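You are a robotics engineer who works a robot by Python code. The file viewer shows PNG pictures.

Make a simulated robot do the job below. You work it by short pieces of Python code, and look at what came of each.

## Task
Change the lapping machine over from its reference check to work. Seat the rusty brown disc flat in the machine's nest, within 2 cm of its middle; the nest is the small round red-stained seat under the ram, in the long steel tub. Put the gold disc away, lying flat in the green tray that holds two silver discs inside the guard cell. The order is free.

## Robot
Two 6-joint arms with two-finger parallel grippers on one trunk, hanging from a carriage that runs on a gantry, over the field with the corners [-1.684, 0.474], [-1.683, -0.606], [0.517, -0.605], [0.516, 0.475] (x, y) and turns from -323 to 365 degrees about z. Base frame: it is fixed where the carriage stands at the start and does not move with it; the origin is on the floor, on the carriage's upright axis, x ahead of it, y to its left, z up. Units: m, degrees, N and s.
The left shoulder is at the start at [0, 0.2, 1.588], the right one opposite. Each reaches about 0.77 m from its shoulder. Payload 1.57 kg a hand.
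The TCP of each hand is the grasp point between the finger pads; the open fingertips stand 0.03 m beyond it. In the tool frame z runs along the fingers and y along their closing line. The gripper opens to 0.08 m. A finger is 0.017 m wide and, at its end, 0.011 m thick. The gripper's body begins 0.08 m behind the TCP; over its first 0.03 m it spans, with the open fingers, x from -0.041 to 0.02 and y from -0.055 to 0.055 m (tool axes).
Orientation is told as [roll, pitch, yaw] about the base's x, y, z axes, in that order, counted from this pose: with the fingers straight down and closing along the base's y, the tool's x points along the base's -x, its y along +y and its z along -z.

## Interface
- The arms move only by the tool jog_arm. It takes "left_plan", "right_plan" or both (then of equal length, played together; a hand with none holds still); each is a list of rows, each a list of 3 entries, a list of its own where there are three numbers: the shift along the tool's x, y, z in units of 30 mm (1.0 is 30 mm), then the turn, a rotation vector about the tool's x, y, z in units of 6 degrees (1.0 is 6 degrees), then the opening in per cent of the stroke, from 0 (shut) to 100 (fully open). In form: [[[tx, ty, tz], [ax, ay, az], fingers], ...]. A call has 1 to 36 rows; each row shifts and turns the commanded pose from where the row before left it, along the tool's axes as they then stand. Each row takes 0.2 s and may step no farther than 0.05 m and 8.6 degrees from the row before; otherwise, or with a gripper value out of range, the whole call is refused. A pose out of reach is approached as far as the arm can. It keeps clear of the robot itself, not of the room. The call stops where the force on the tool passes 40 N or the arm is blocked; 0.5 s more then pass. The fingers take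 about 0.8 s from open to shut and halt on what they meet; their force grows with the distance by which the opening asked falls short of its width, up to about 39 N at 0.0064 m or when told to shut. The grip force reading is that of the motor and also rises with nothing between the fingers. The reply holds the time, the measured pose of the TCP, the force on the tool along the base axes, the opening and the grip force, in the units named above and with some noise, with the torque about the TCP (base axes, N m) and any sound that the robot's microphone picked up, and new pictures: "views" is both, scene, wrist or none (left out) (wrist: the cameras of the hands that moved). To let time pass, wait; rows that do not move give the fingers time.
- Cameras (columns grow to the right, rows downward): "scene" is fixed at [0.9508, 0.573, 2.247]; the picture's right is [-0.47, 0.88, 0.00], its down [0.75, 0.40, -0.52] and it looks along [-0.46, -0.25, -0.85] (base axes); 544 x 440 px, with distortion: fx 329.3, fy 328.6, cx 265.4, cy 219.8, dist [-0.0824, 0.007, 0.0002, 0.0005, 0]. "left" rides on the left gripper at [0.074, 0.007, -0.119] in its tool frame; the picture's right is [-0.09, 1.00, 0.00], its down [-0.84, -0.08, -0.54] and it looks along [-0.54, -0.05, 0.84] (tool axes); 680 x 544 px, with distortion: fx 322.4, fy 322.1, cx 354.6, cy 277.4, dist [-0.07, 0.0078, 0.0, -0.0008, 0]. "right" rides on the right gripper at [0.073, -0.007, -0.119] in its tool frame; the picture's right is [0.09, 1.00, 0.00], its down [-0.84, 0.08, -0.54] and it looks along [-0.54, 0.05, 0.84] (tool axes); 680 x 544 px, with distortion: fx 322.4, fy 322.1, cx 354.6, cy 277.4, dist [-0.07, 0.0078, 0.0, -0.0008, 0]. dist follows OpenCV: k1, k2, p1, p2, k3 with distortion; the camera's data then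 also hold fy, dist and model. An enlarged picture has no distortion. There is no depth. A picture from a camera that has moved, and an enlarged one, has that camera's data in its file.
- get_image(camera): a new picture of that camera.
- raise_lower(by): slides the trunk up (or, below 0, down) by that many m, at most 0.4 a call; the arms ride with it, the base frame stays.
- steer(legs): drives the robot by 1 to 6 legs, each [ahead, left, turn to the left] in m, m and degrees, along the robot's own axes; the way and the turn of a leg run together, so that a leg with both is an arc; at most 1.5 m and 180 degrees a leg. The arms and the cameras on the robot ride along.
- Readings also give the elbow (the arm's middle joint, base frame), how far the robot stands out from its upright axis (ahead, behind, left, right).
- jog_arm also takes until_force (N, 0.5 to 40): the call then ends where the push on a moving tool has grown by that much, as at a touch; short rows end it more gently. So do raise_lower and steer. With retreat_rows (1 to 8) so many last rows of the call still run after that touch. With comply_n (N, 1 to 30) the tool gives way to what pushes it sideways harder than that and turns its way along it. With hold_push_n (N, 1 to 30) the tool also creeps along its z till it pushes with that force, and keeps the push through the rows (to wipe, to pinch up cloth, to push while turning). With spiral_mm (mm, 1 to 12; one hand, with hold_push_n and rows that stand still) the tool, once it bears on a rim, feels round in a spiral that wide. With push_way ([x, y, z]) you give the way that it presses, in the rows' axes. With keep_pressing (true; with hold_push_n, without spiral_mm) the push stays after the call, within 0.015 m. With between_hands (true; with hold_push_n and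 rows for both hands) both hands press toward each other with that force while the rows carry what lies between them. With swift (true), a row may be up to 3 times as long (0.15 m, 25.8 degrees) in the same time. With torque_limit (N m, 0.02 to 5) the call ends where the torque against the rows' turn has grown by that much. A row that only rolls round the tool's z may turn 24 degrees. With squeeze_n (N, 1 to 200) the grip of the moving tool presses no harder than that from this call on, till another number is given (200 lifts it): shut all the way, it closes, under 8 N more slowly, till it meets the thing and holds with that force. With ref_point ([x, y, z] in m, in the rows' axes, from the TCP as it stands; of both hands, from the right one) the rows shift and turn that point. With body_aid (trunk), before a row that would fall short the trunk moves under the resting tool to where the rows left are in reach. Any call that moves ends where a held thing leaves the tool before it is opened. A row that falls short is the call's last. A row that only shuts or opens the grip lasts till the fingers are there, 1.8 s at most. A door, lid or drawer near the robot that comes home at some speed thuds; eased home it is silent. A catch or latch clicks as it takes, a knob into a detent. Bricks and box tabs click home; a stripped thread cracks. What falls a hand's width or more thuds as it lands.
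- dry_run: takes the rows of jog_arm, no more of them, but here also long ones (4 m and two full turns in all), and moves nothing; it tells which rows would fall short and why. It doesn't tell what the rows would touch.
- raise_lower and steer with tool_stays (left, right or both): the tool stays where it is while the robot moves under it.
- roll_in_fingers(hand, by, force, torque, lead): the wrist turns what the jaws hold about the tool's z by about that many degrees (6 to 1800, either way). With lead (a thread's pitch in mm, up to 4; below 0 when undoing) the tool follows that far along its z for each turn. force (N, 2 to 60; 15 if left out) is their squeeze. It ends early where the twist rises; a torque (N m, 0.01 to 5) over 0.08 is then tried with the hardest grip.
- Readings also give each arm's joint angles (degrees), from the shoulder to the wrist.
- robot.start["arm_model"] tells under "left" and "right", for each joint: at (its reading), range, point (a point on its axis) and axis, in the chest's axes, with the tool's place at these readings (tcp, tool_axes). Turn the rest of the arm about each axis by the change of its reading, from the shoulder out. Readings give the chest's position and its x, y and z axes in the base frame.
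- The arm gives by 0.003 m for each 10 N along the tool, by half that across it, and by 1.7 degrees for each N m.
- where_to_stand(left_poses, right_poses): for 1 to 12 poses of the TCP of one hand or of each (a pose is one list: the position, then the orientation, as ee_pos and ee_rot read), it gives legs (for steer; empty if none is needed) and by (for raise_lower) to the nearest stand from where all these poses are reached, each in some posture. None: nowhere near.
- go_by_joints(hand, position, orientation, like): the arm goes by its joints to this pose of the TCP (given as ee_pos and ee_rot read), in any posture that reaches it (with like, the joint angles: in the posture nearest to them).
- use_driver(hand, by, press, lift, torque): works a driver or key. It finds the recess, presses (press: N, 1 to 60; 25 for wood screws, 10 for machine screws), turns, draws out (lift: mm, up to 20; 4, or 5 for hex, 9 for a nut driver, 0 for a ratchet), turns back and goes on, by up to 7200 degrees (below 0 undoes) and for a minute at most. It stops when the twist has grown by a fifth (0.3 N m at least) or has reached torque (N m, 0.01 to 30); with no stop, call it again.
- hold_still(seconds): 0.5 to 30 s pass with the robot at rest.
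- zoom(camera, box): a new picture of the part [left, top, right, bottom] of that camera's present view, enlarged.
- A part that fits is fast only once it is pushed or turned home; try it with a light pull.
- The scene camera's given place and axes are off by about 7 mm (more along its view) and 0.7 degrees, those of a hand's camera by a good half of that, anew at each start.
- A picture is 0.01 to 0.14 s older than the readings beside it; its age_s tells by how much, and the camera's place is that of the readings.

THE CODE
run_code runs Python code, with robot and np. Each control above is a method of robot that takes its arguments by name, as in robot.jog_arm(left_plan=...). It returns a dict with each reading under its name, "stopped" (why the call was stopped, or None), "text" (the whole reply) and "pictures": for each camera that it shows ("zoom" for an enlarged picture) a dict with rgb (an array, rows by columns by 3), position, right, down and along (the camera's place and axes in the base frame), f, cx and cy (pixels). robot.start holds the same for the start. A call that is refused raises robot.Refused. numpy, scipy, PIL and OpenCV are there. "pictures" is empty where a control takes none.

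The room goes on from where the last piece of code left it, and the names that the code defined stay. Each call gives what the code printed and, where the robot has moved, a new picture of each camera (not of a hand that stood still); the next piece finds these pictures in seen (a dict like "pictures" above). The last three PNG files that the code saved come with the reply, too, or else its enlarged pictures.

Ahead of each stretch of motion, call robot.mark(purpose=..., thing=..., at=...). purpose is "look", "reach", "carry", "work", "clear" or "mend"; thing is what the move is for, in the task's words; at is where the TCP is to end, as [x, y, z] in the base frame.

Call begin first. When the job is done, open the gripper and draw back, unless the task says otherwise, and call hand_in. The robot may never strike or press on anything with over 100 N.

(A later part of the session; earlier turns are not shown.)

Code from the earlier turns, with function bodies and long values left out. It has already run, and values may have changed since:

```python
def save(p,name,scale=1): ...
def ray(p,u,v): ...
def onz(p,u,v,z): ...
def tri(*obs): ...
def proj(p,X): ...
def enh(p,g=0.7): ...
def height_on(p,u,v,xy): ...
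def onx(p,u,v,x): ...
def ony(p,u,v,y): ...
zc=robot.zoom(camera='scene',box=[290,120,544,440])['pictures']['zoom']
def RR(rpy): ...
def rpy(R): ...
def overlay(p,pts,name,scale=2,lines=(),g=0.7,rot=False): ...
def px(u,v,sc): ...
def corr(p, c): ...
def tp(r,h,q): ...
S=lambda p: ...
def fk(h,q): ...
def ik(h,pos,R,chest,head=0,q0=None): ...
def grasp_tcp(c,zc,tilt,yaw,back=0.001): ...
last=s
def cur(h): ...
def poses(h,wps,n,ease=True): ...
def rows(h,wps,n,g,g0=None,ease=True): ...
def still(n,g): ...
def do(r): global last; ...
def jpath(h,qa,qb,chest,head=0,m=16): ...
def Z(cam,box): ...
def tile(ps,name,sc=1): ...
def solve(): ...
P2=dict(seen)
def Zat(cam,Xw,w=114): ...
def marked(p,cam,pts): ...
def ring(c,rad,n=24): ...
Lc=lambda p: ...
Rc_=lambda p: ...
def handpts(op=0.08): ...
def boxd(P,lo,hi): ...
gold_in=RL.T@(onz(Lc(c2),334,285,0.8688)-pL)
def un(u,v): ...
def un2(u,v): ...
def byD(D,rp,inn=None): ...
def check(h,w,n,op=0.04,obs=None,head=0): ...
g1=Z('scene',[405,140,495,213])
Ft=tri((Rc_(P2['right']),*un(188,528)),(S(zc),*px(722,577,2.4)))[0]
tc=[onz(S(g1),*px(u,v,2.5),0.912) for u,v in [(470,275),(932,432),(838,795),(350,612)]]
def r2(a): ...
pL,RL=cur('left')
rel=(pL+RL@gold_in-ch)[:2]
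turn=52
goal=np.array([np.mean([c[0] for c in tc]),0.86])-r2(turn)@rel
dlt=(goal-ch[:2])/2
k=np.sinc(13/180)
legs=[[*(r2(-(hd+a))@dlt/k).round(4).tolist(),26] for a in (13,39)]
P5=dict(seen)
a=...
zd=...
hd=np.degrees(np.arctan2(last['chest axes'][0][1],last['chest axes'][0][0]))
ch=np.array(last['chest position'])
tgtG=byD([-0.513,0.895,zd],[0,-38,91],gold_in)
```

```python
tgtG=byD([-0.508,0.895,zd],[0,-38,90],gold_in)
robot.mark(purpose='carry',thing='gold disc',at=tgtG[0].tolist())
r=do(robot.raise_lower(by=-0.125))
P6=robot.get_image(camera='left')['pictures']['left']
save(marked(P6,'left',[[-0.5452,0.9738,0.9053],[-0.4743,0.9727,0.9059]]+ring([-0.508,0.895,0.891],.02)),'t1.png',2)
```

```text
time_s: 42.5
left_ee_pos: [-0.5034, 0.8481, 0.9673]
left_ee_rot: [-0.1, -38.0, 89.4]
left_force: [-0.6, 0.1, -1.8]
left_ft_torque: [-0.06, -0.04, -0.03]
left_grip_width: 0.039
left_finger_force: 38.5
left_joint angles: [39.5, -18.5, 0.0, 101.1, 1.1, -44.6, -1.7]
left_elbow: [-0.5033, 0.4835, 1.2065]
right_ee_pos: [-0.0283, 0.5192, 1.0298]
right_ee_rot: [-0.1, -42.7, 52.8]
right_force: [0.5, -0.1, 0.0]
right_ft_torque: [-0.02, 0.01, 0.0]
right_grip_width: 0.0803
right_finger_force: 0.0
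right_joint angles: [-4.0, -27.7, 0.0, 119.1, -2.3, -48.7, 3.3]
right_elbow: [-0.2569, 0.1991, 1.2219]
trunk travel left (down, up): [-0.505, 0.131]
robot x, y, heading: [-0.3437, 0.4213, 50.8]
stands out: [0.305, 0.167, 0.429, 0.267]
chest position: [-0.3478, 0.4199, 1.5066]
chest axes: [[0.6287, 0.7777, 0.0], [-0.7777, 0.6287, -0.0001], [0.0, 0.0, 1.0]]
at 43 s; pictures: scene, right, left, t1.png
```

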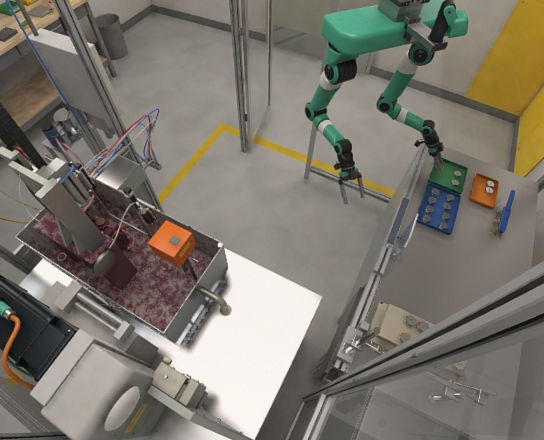

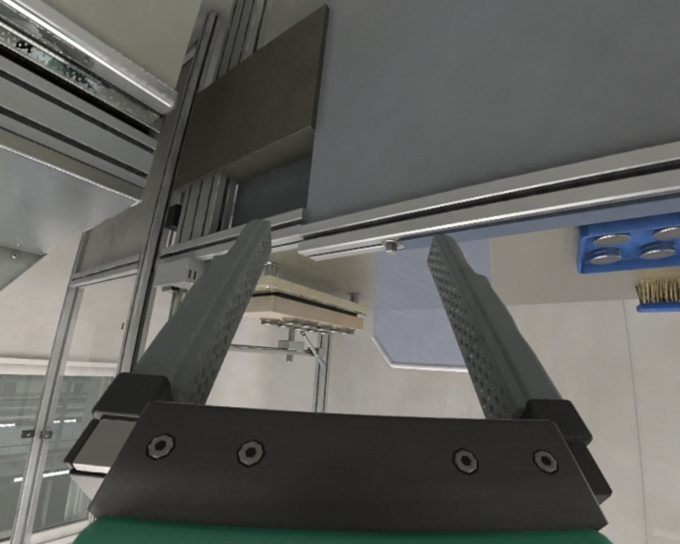

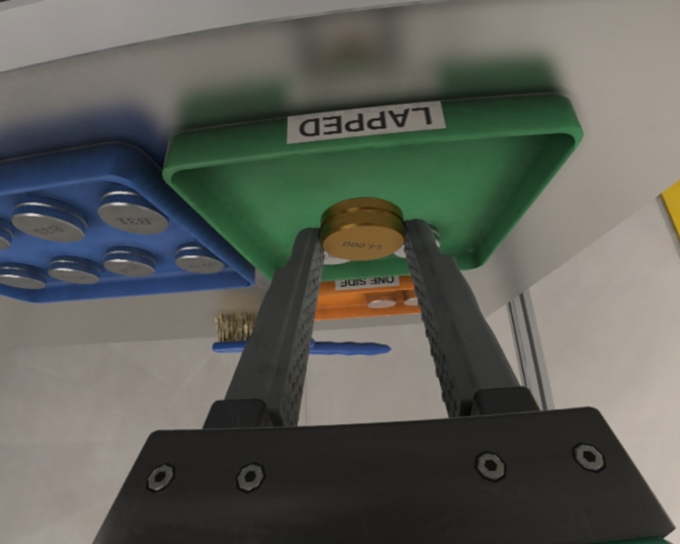

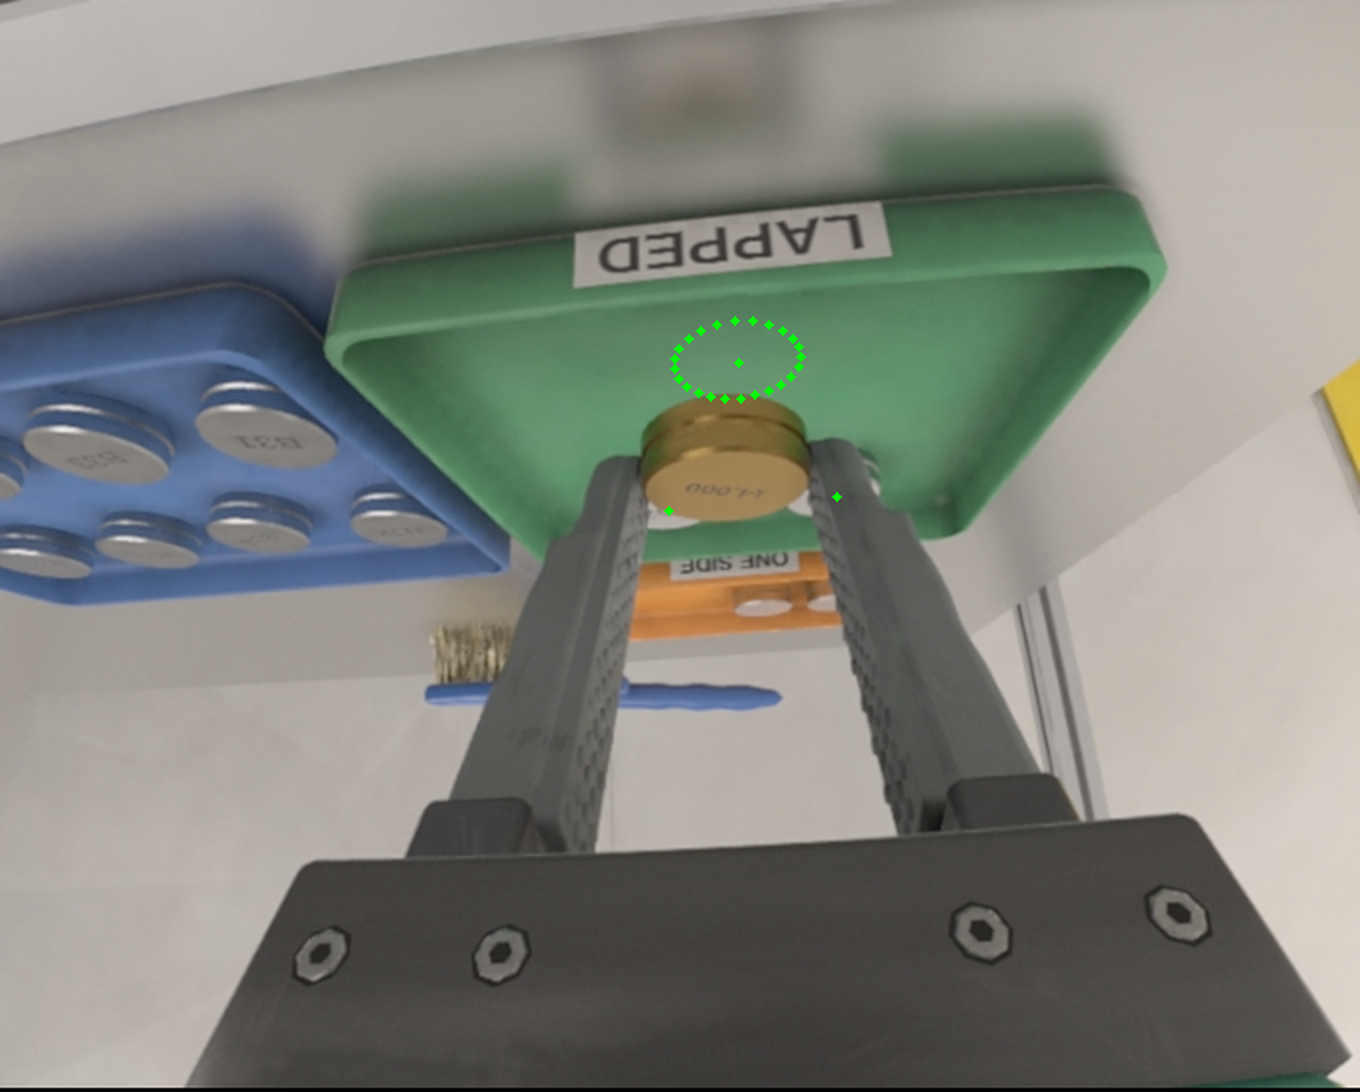

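```python
T1=tri((Lc(P5['left']),167,78),(Lc(P6),*px(267,441,2))); T2=tri((Lc(P5['left']),215,148),(Lc(P6),*px(400,531,2))); print(T1,T2)
print('near rim',onz(Lc(P6),*px(735,285,2),0.913),'rail edge',onz(Lc(P6),*px(700,28,2),0.9155))
zd2=(T1[0][2]+T2[0][2])/2
assert abs(zd2-zd)<0.006
wL=[byD([-0.506,0.886,zd2+0.026],[0,-38,89.8],gold_in),byD([-0.507,0.897,zd2+0.006],[-0.2,-38,90],gold_in)]
r=do(robot.jog_arm(left_plan=rows('left',wL,6,0)))
if r['stopped'] is None:
    wL=[byD([-0.507,0.897,zd2-0.006],[-0.2,-38,90],gold_in)]
    r=do(robot.jog_arm(left_plan=rows('left',wL,8,0,ease=False),until_force=3))
p,R=cur('left'); print(p+R@gold_in)
g2=Z('left',[250,140,480,324]); save(np.rot90(enh(g2),2),'t1.png',1.5)
```

```text
(array([-0.3623,  0.881 ,  0.9111]), [0.0005, 0.0005]) (array([-0.3611,  0.961 ,  0.9101]), [0.0004, 0.0004])
near rim [-0.5088  0.8359  0.913 ] rail edge [-0.5066  0.7805  0.9155]
time_s: 44.2
left_ee_pos: [-0.5068, 0.8852, 0.9337]
left_ee_rot: [-0.2, -38.0, 89.9]
left_force: [-0.6, 0.3, -1.6]
left_ft_torque: [-0.06, -0.01, 0.0]
left_grip_width: 0.039
left_finger_force: 38.6
left_joint angles: [39.9, -9.8, 0.0, 85.5, 1.2, -37.8, -1.8]
left_elbow: [-0.5029, 0.5289, 1.2019]
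right_ee_pos: [-0.0283, 0.5192, 1.0294]
right_ee_rot: [-0.1, -42.8, 52.6]
right_force: [0.1, 0.4, -0.1]
right_ft_torque: [-0.01, 0.02, 0.03]
right_grip_width: 0.0803
right_finger_force: 0.1
right_joint angles: [-4.0, -27.6, 0.0, 119.0, -2.2, -48.6, 3.3]
right_elbow: [-0.2566, 0.2024, 1.2214]
left joints allow a turn about the tool's z of: [170.0, -170.0]
trunk travel left (down, up): [-0.505, 0.131]
robot x, y, heading: [-0.3437, 0.4213, 50.8]
stands out: [0.305, 0.166, 0.455, 0.267]
chest position: [-0.3478, 0.4198, 1.5066]
chest axes: [[0.6287, 0.7777, -0.0001], [-0.7777, 0.6287, -0.0001], [0.0, 0.0001, 1.0]]
time_s: 46.6
left_ee_pos: [-0.5074, 0.8845, 0.924]
left_ee_rot: [-0.2, -38.0, 89.9]
left_force: [-0.7, -0.1, -0.7]
left_ft_torque: [-0.02, -0.04, -0.03]
left_grip_width: 0.039
left_finger_force: 38.6
left_joint angles: [40.6, -9.2, 0.0, 82.5, 2.0, -35.2, -2.9]
left_elbow: [-0.4989, 0.5307, 1.206]
right_ee_pos: [-0.0283, 0.5193, 1.0293]
right_ee_rot: [-0.1, -42.8, 52.6]
right_force: [0.0, -0.5, -0.5]
right_ft_torque: [-0.02, -0.03, 0.0]
right_grip_width: 0.0803
right_finger_force: 0.0
right_joint angles: [-4.0, -27.6, 0.0, 119.0, -2.2, -48.6, 3.3]
right_elbow: [-0.2566, 0.2024, 1.2214]
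left joints allow a turn about the tool's z of: [170.0, -170.0]
trunk travel left (down, up): [-0.505, 0.131]
robot x, y, heading: [-0.3437, 0.4213, 50.8]
stands out: [0.305, 0.166, 0.456, 0.267]
chest position: [-0.3478, 0.4199, 1.5066]
chest axes: [[0.6287, 0.7776, 0.0], [-0.7776, 0.6287, 0.0], [0.0, 0.0, 1.0]]
stopped in row 8 (left hand): the force on the tool changed by as much as was asked; the commanded pose now lies on the row's line, as far along as the tool got
[-0.5071  0.8971  0.9062]
at 47 s; pictures: scene, left, t1.png
```

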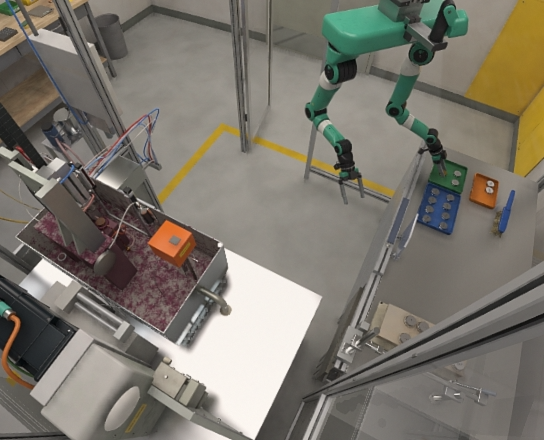

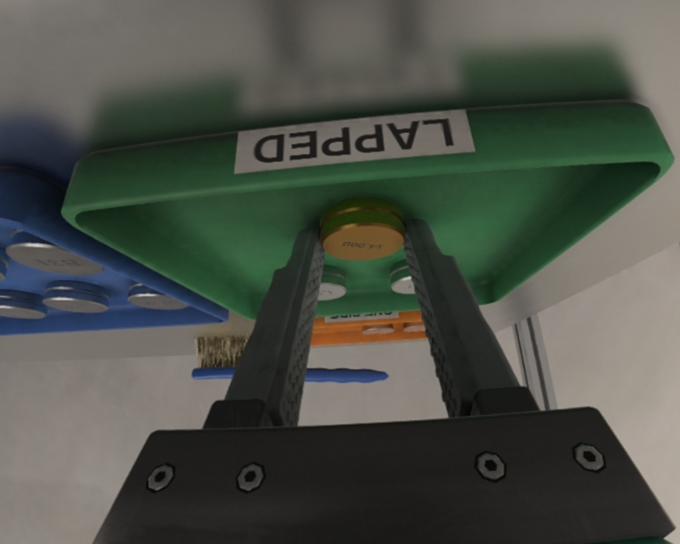

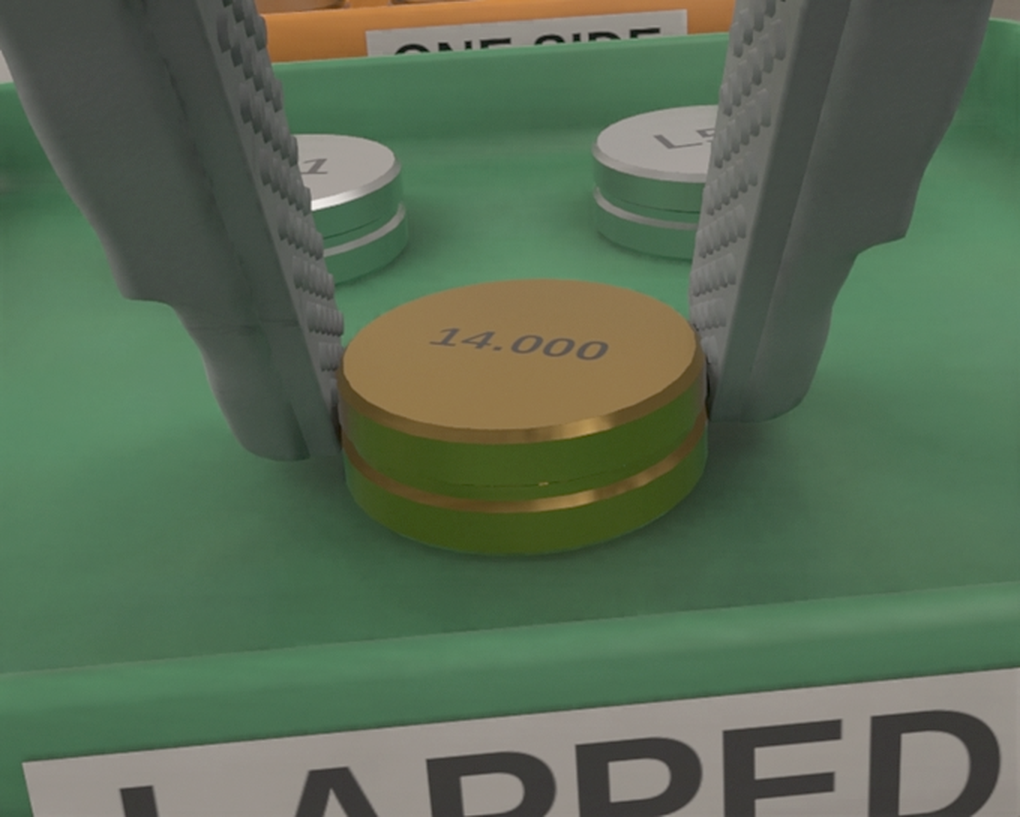

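```python
p,R=cur('left')
wL=[(p+[0,-0.025,0.042],RR([0,-39,90])),(np.array([p[0],0.80,1.02]),RR([0,-44,90]))]
lp=still(1,75)+rows('left',wL,9,100,g0=75)
t=robot.dry_run(left_plan=lp)['text']; print(t)
if 'every row' in t:
    robot.mark(purpose='clear',thing='gold disc',at=wL[-1][0].tolist())
    r=do(robot.jog_arm(left_plan=lp))
    e1=Z('scene',[405,140,495,213]); e2=Z('scene',[65,180,155,253])
    save(np.hstack([enh(g1),enh(e1)]),'t1.png',1.3); save(enh(e2),'t2.png',2)
```

```text
every row is in reach
time_s: 49.4
left_ee_pos: [-0.5071, 0.7992, 1.0208]
left_ee_rot: [0.3, -43.8, 90.1]
left_force: [0.0, 0.1, 0.0]
left_ft_torque: [0.01, -0.01, -0.01]
left_grip_width: 0.0799
left_finger_force: 0.0
left_joint angles: [40.9, -32.5, 0.0, 118.5, 1.5, -42.3, -2.4]
left_elbow: [-0.4985, 0.4112, 1.234]
right_ee_pos: [-0.0282, 0.5193, 1.0293]
right_ee_rot: [-0.1, -42.8, 52.6]
right_force: [0.6, 1.0, 0.4]
right_ft_torque: [-0.01, 0.02, 0.03]
right_grip_width: 0.0803
right_finger_force: 0.1
right_joint angles: [-4.0, -27.6, 0.0, 119.0, -2.3, -48.6, 3.3]
right_elbow: [-0.2566, 0.2024, 1.2214]
left joints allow a turn about the tool's z of: [170.0, -170.0]
trunk travel left (down, up): [-0.505, 0.131]
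robot x, y, heading: [-0.3437, 0.4213, 50.8]
stands out: [0.305, 0.171, 0.419, 0.267]
chest position: [-0.3478, 0.4199, 1.5066]
chest axes: [[0.6287, 0.7776, 0.0], [-0.7776, 0.6287, 0.0], [0.0, 0.0, 1.0]]
at 49 s; pictures: scene, left, t1.png, t2.png
```

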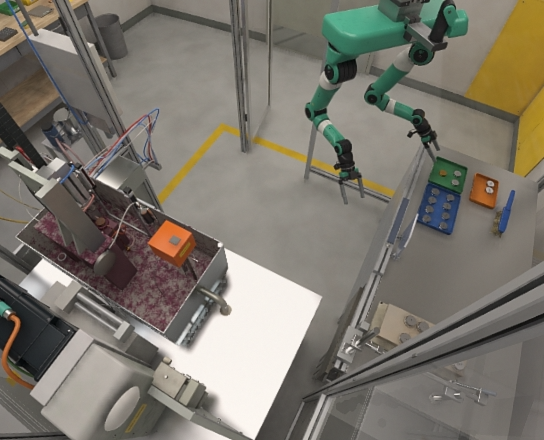

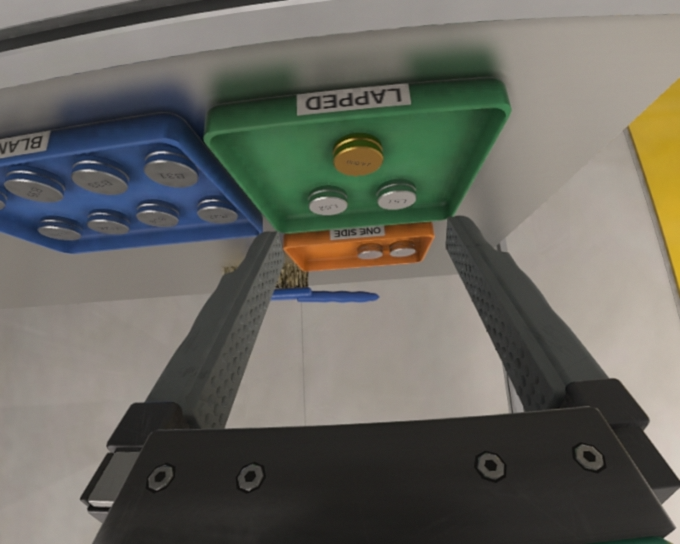

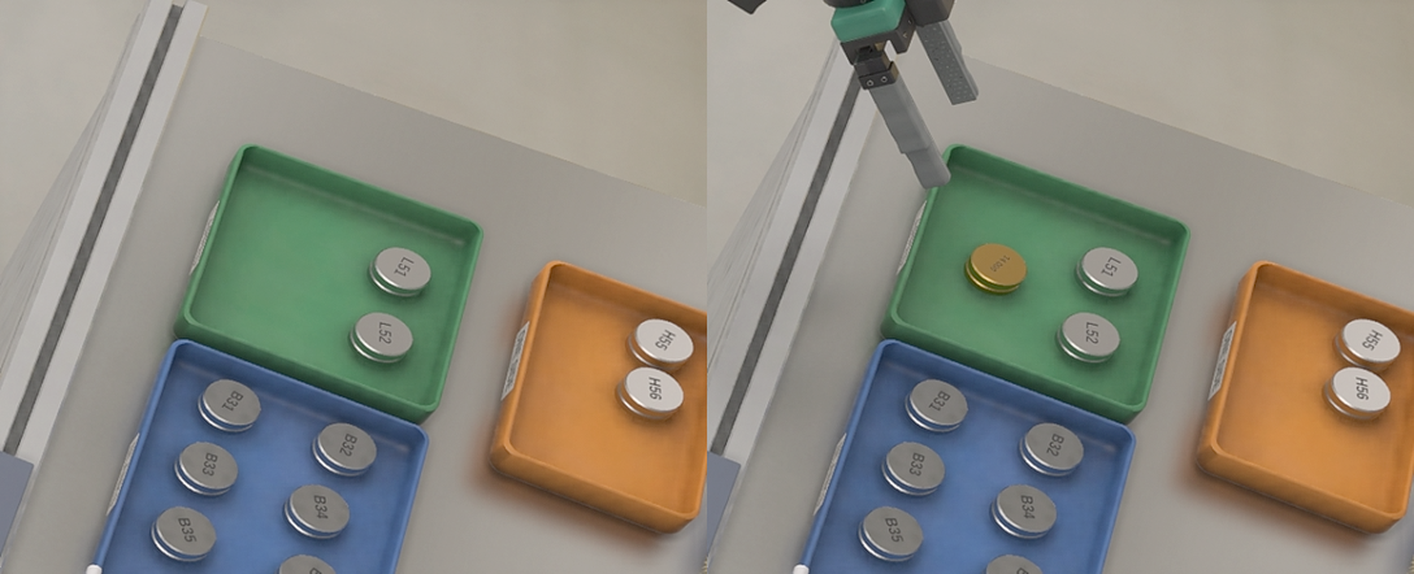

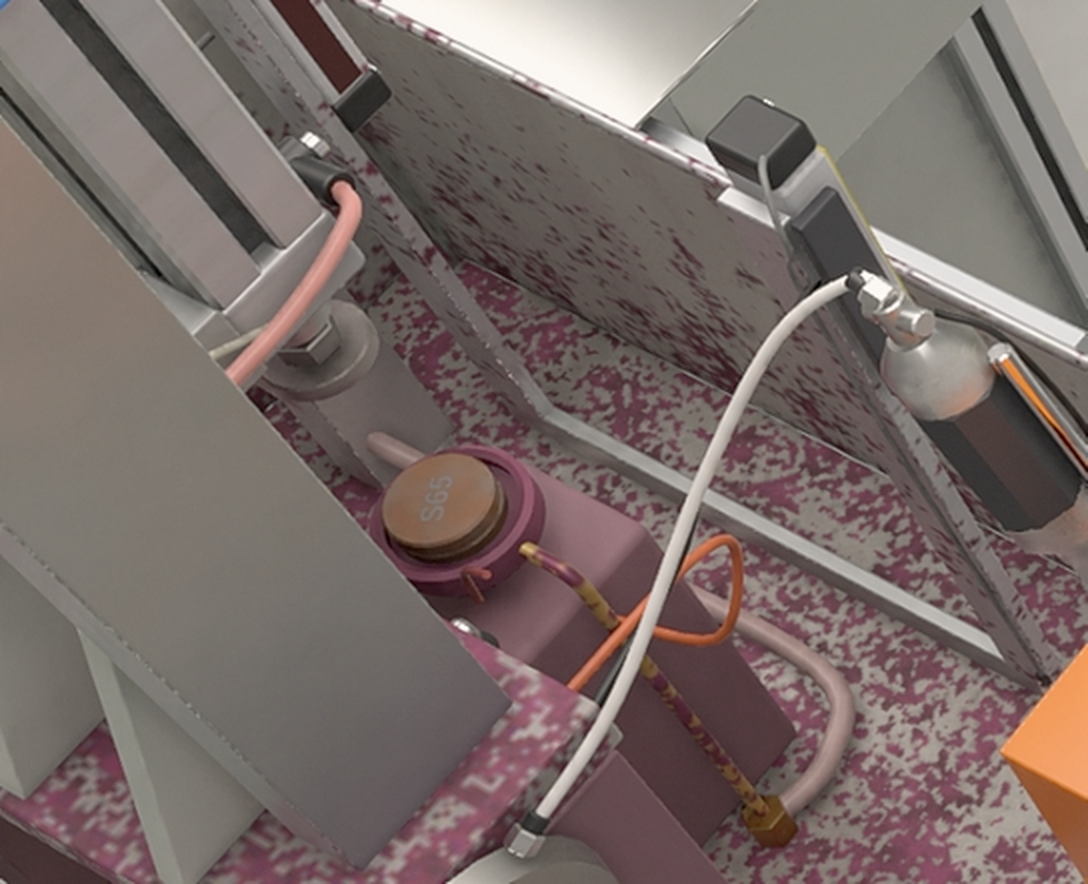

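Request:
hand_in()

```text
Handed in.
```

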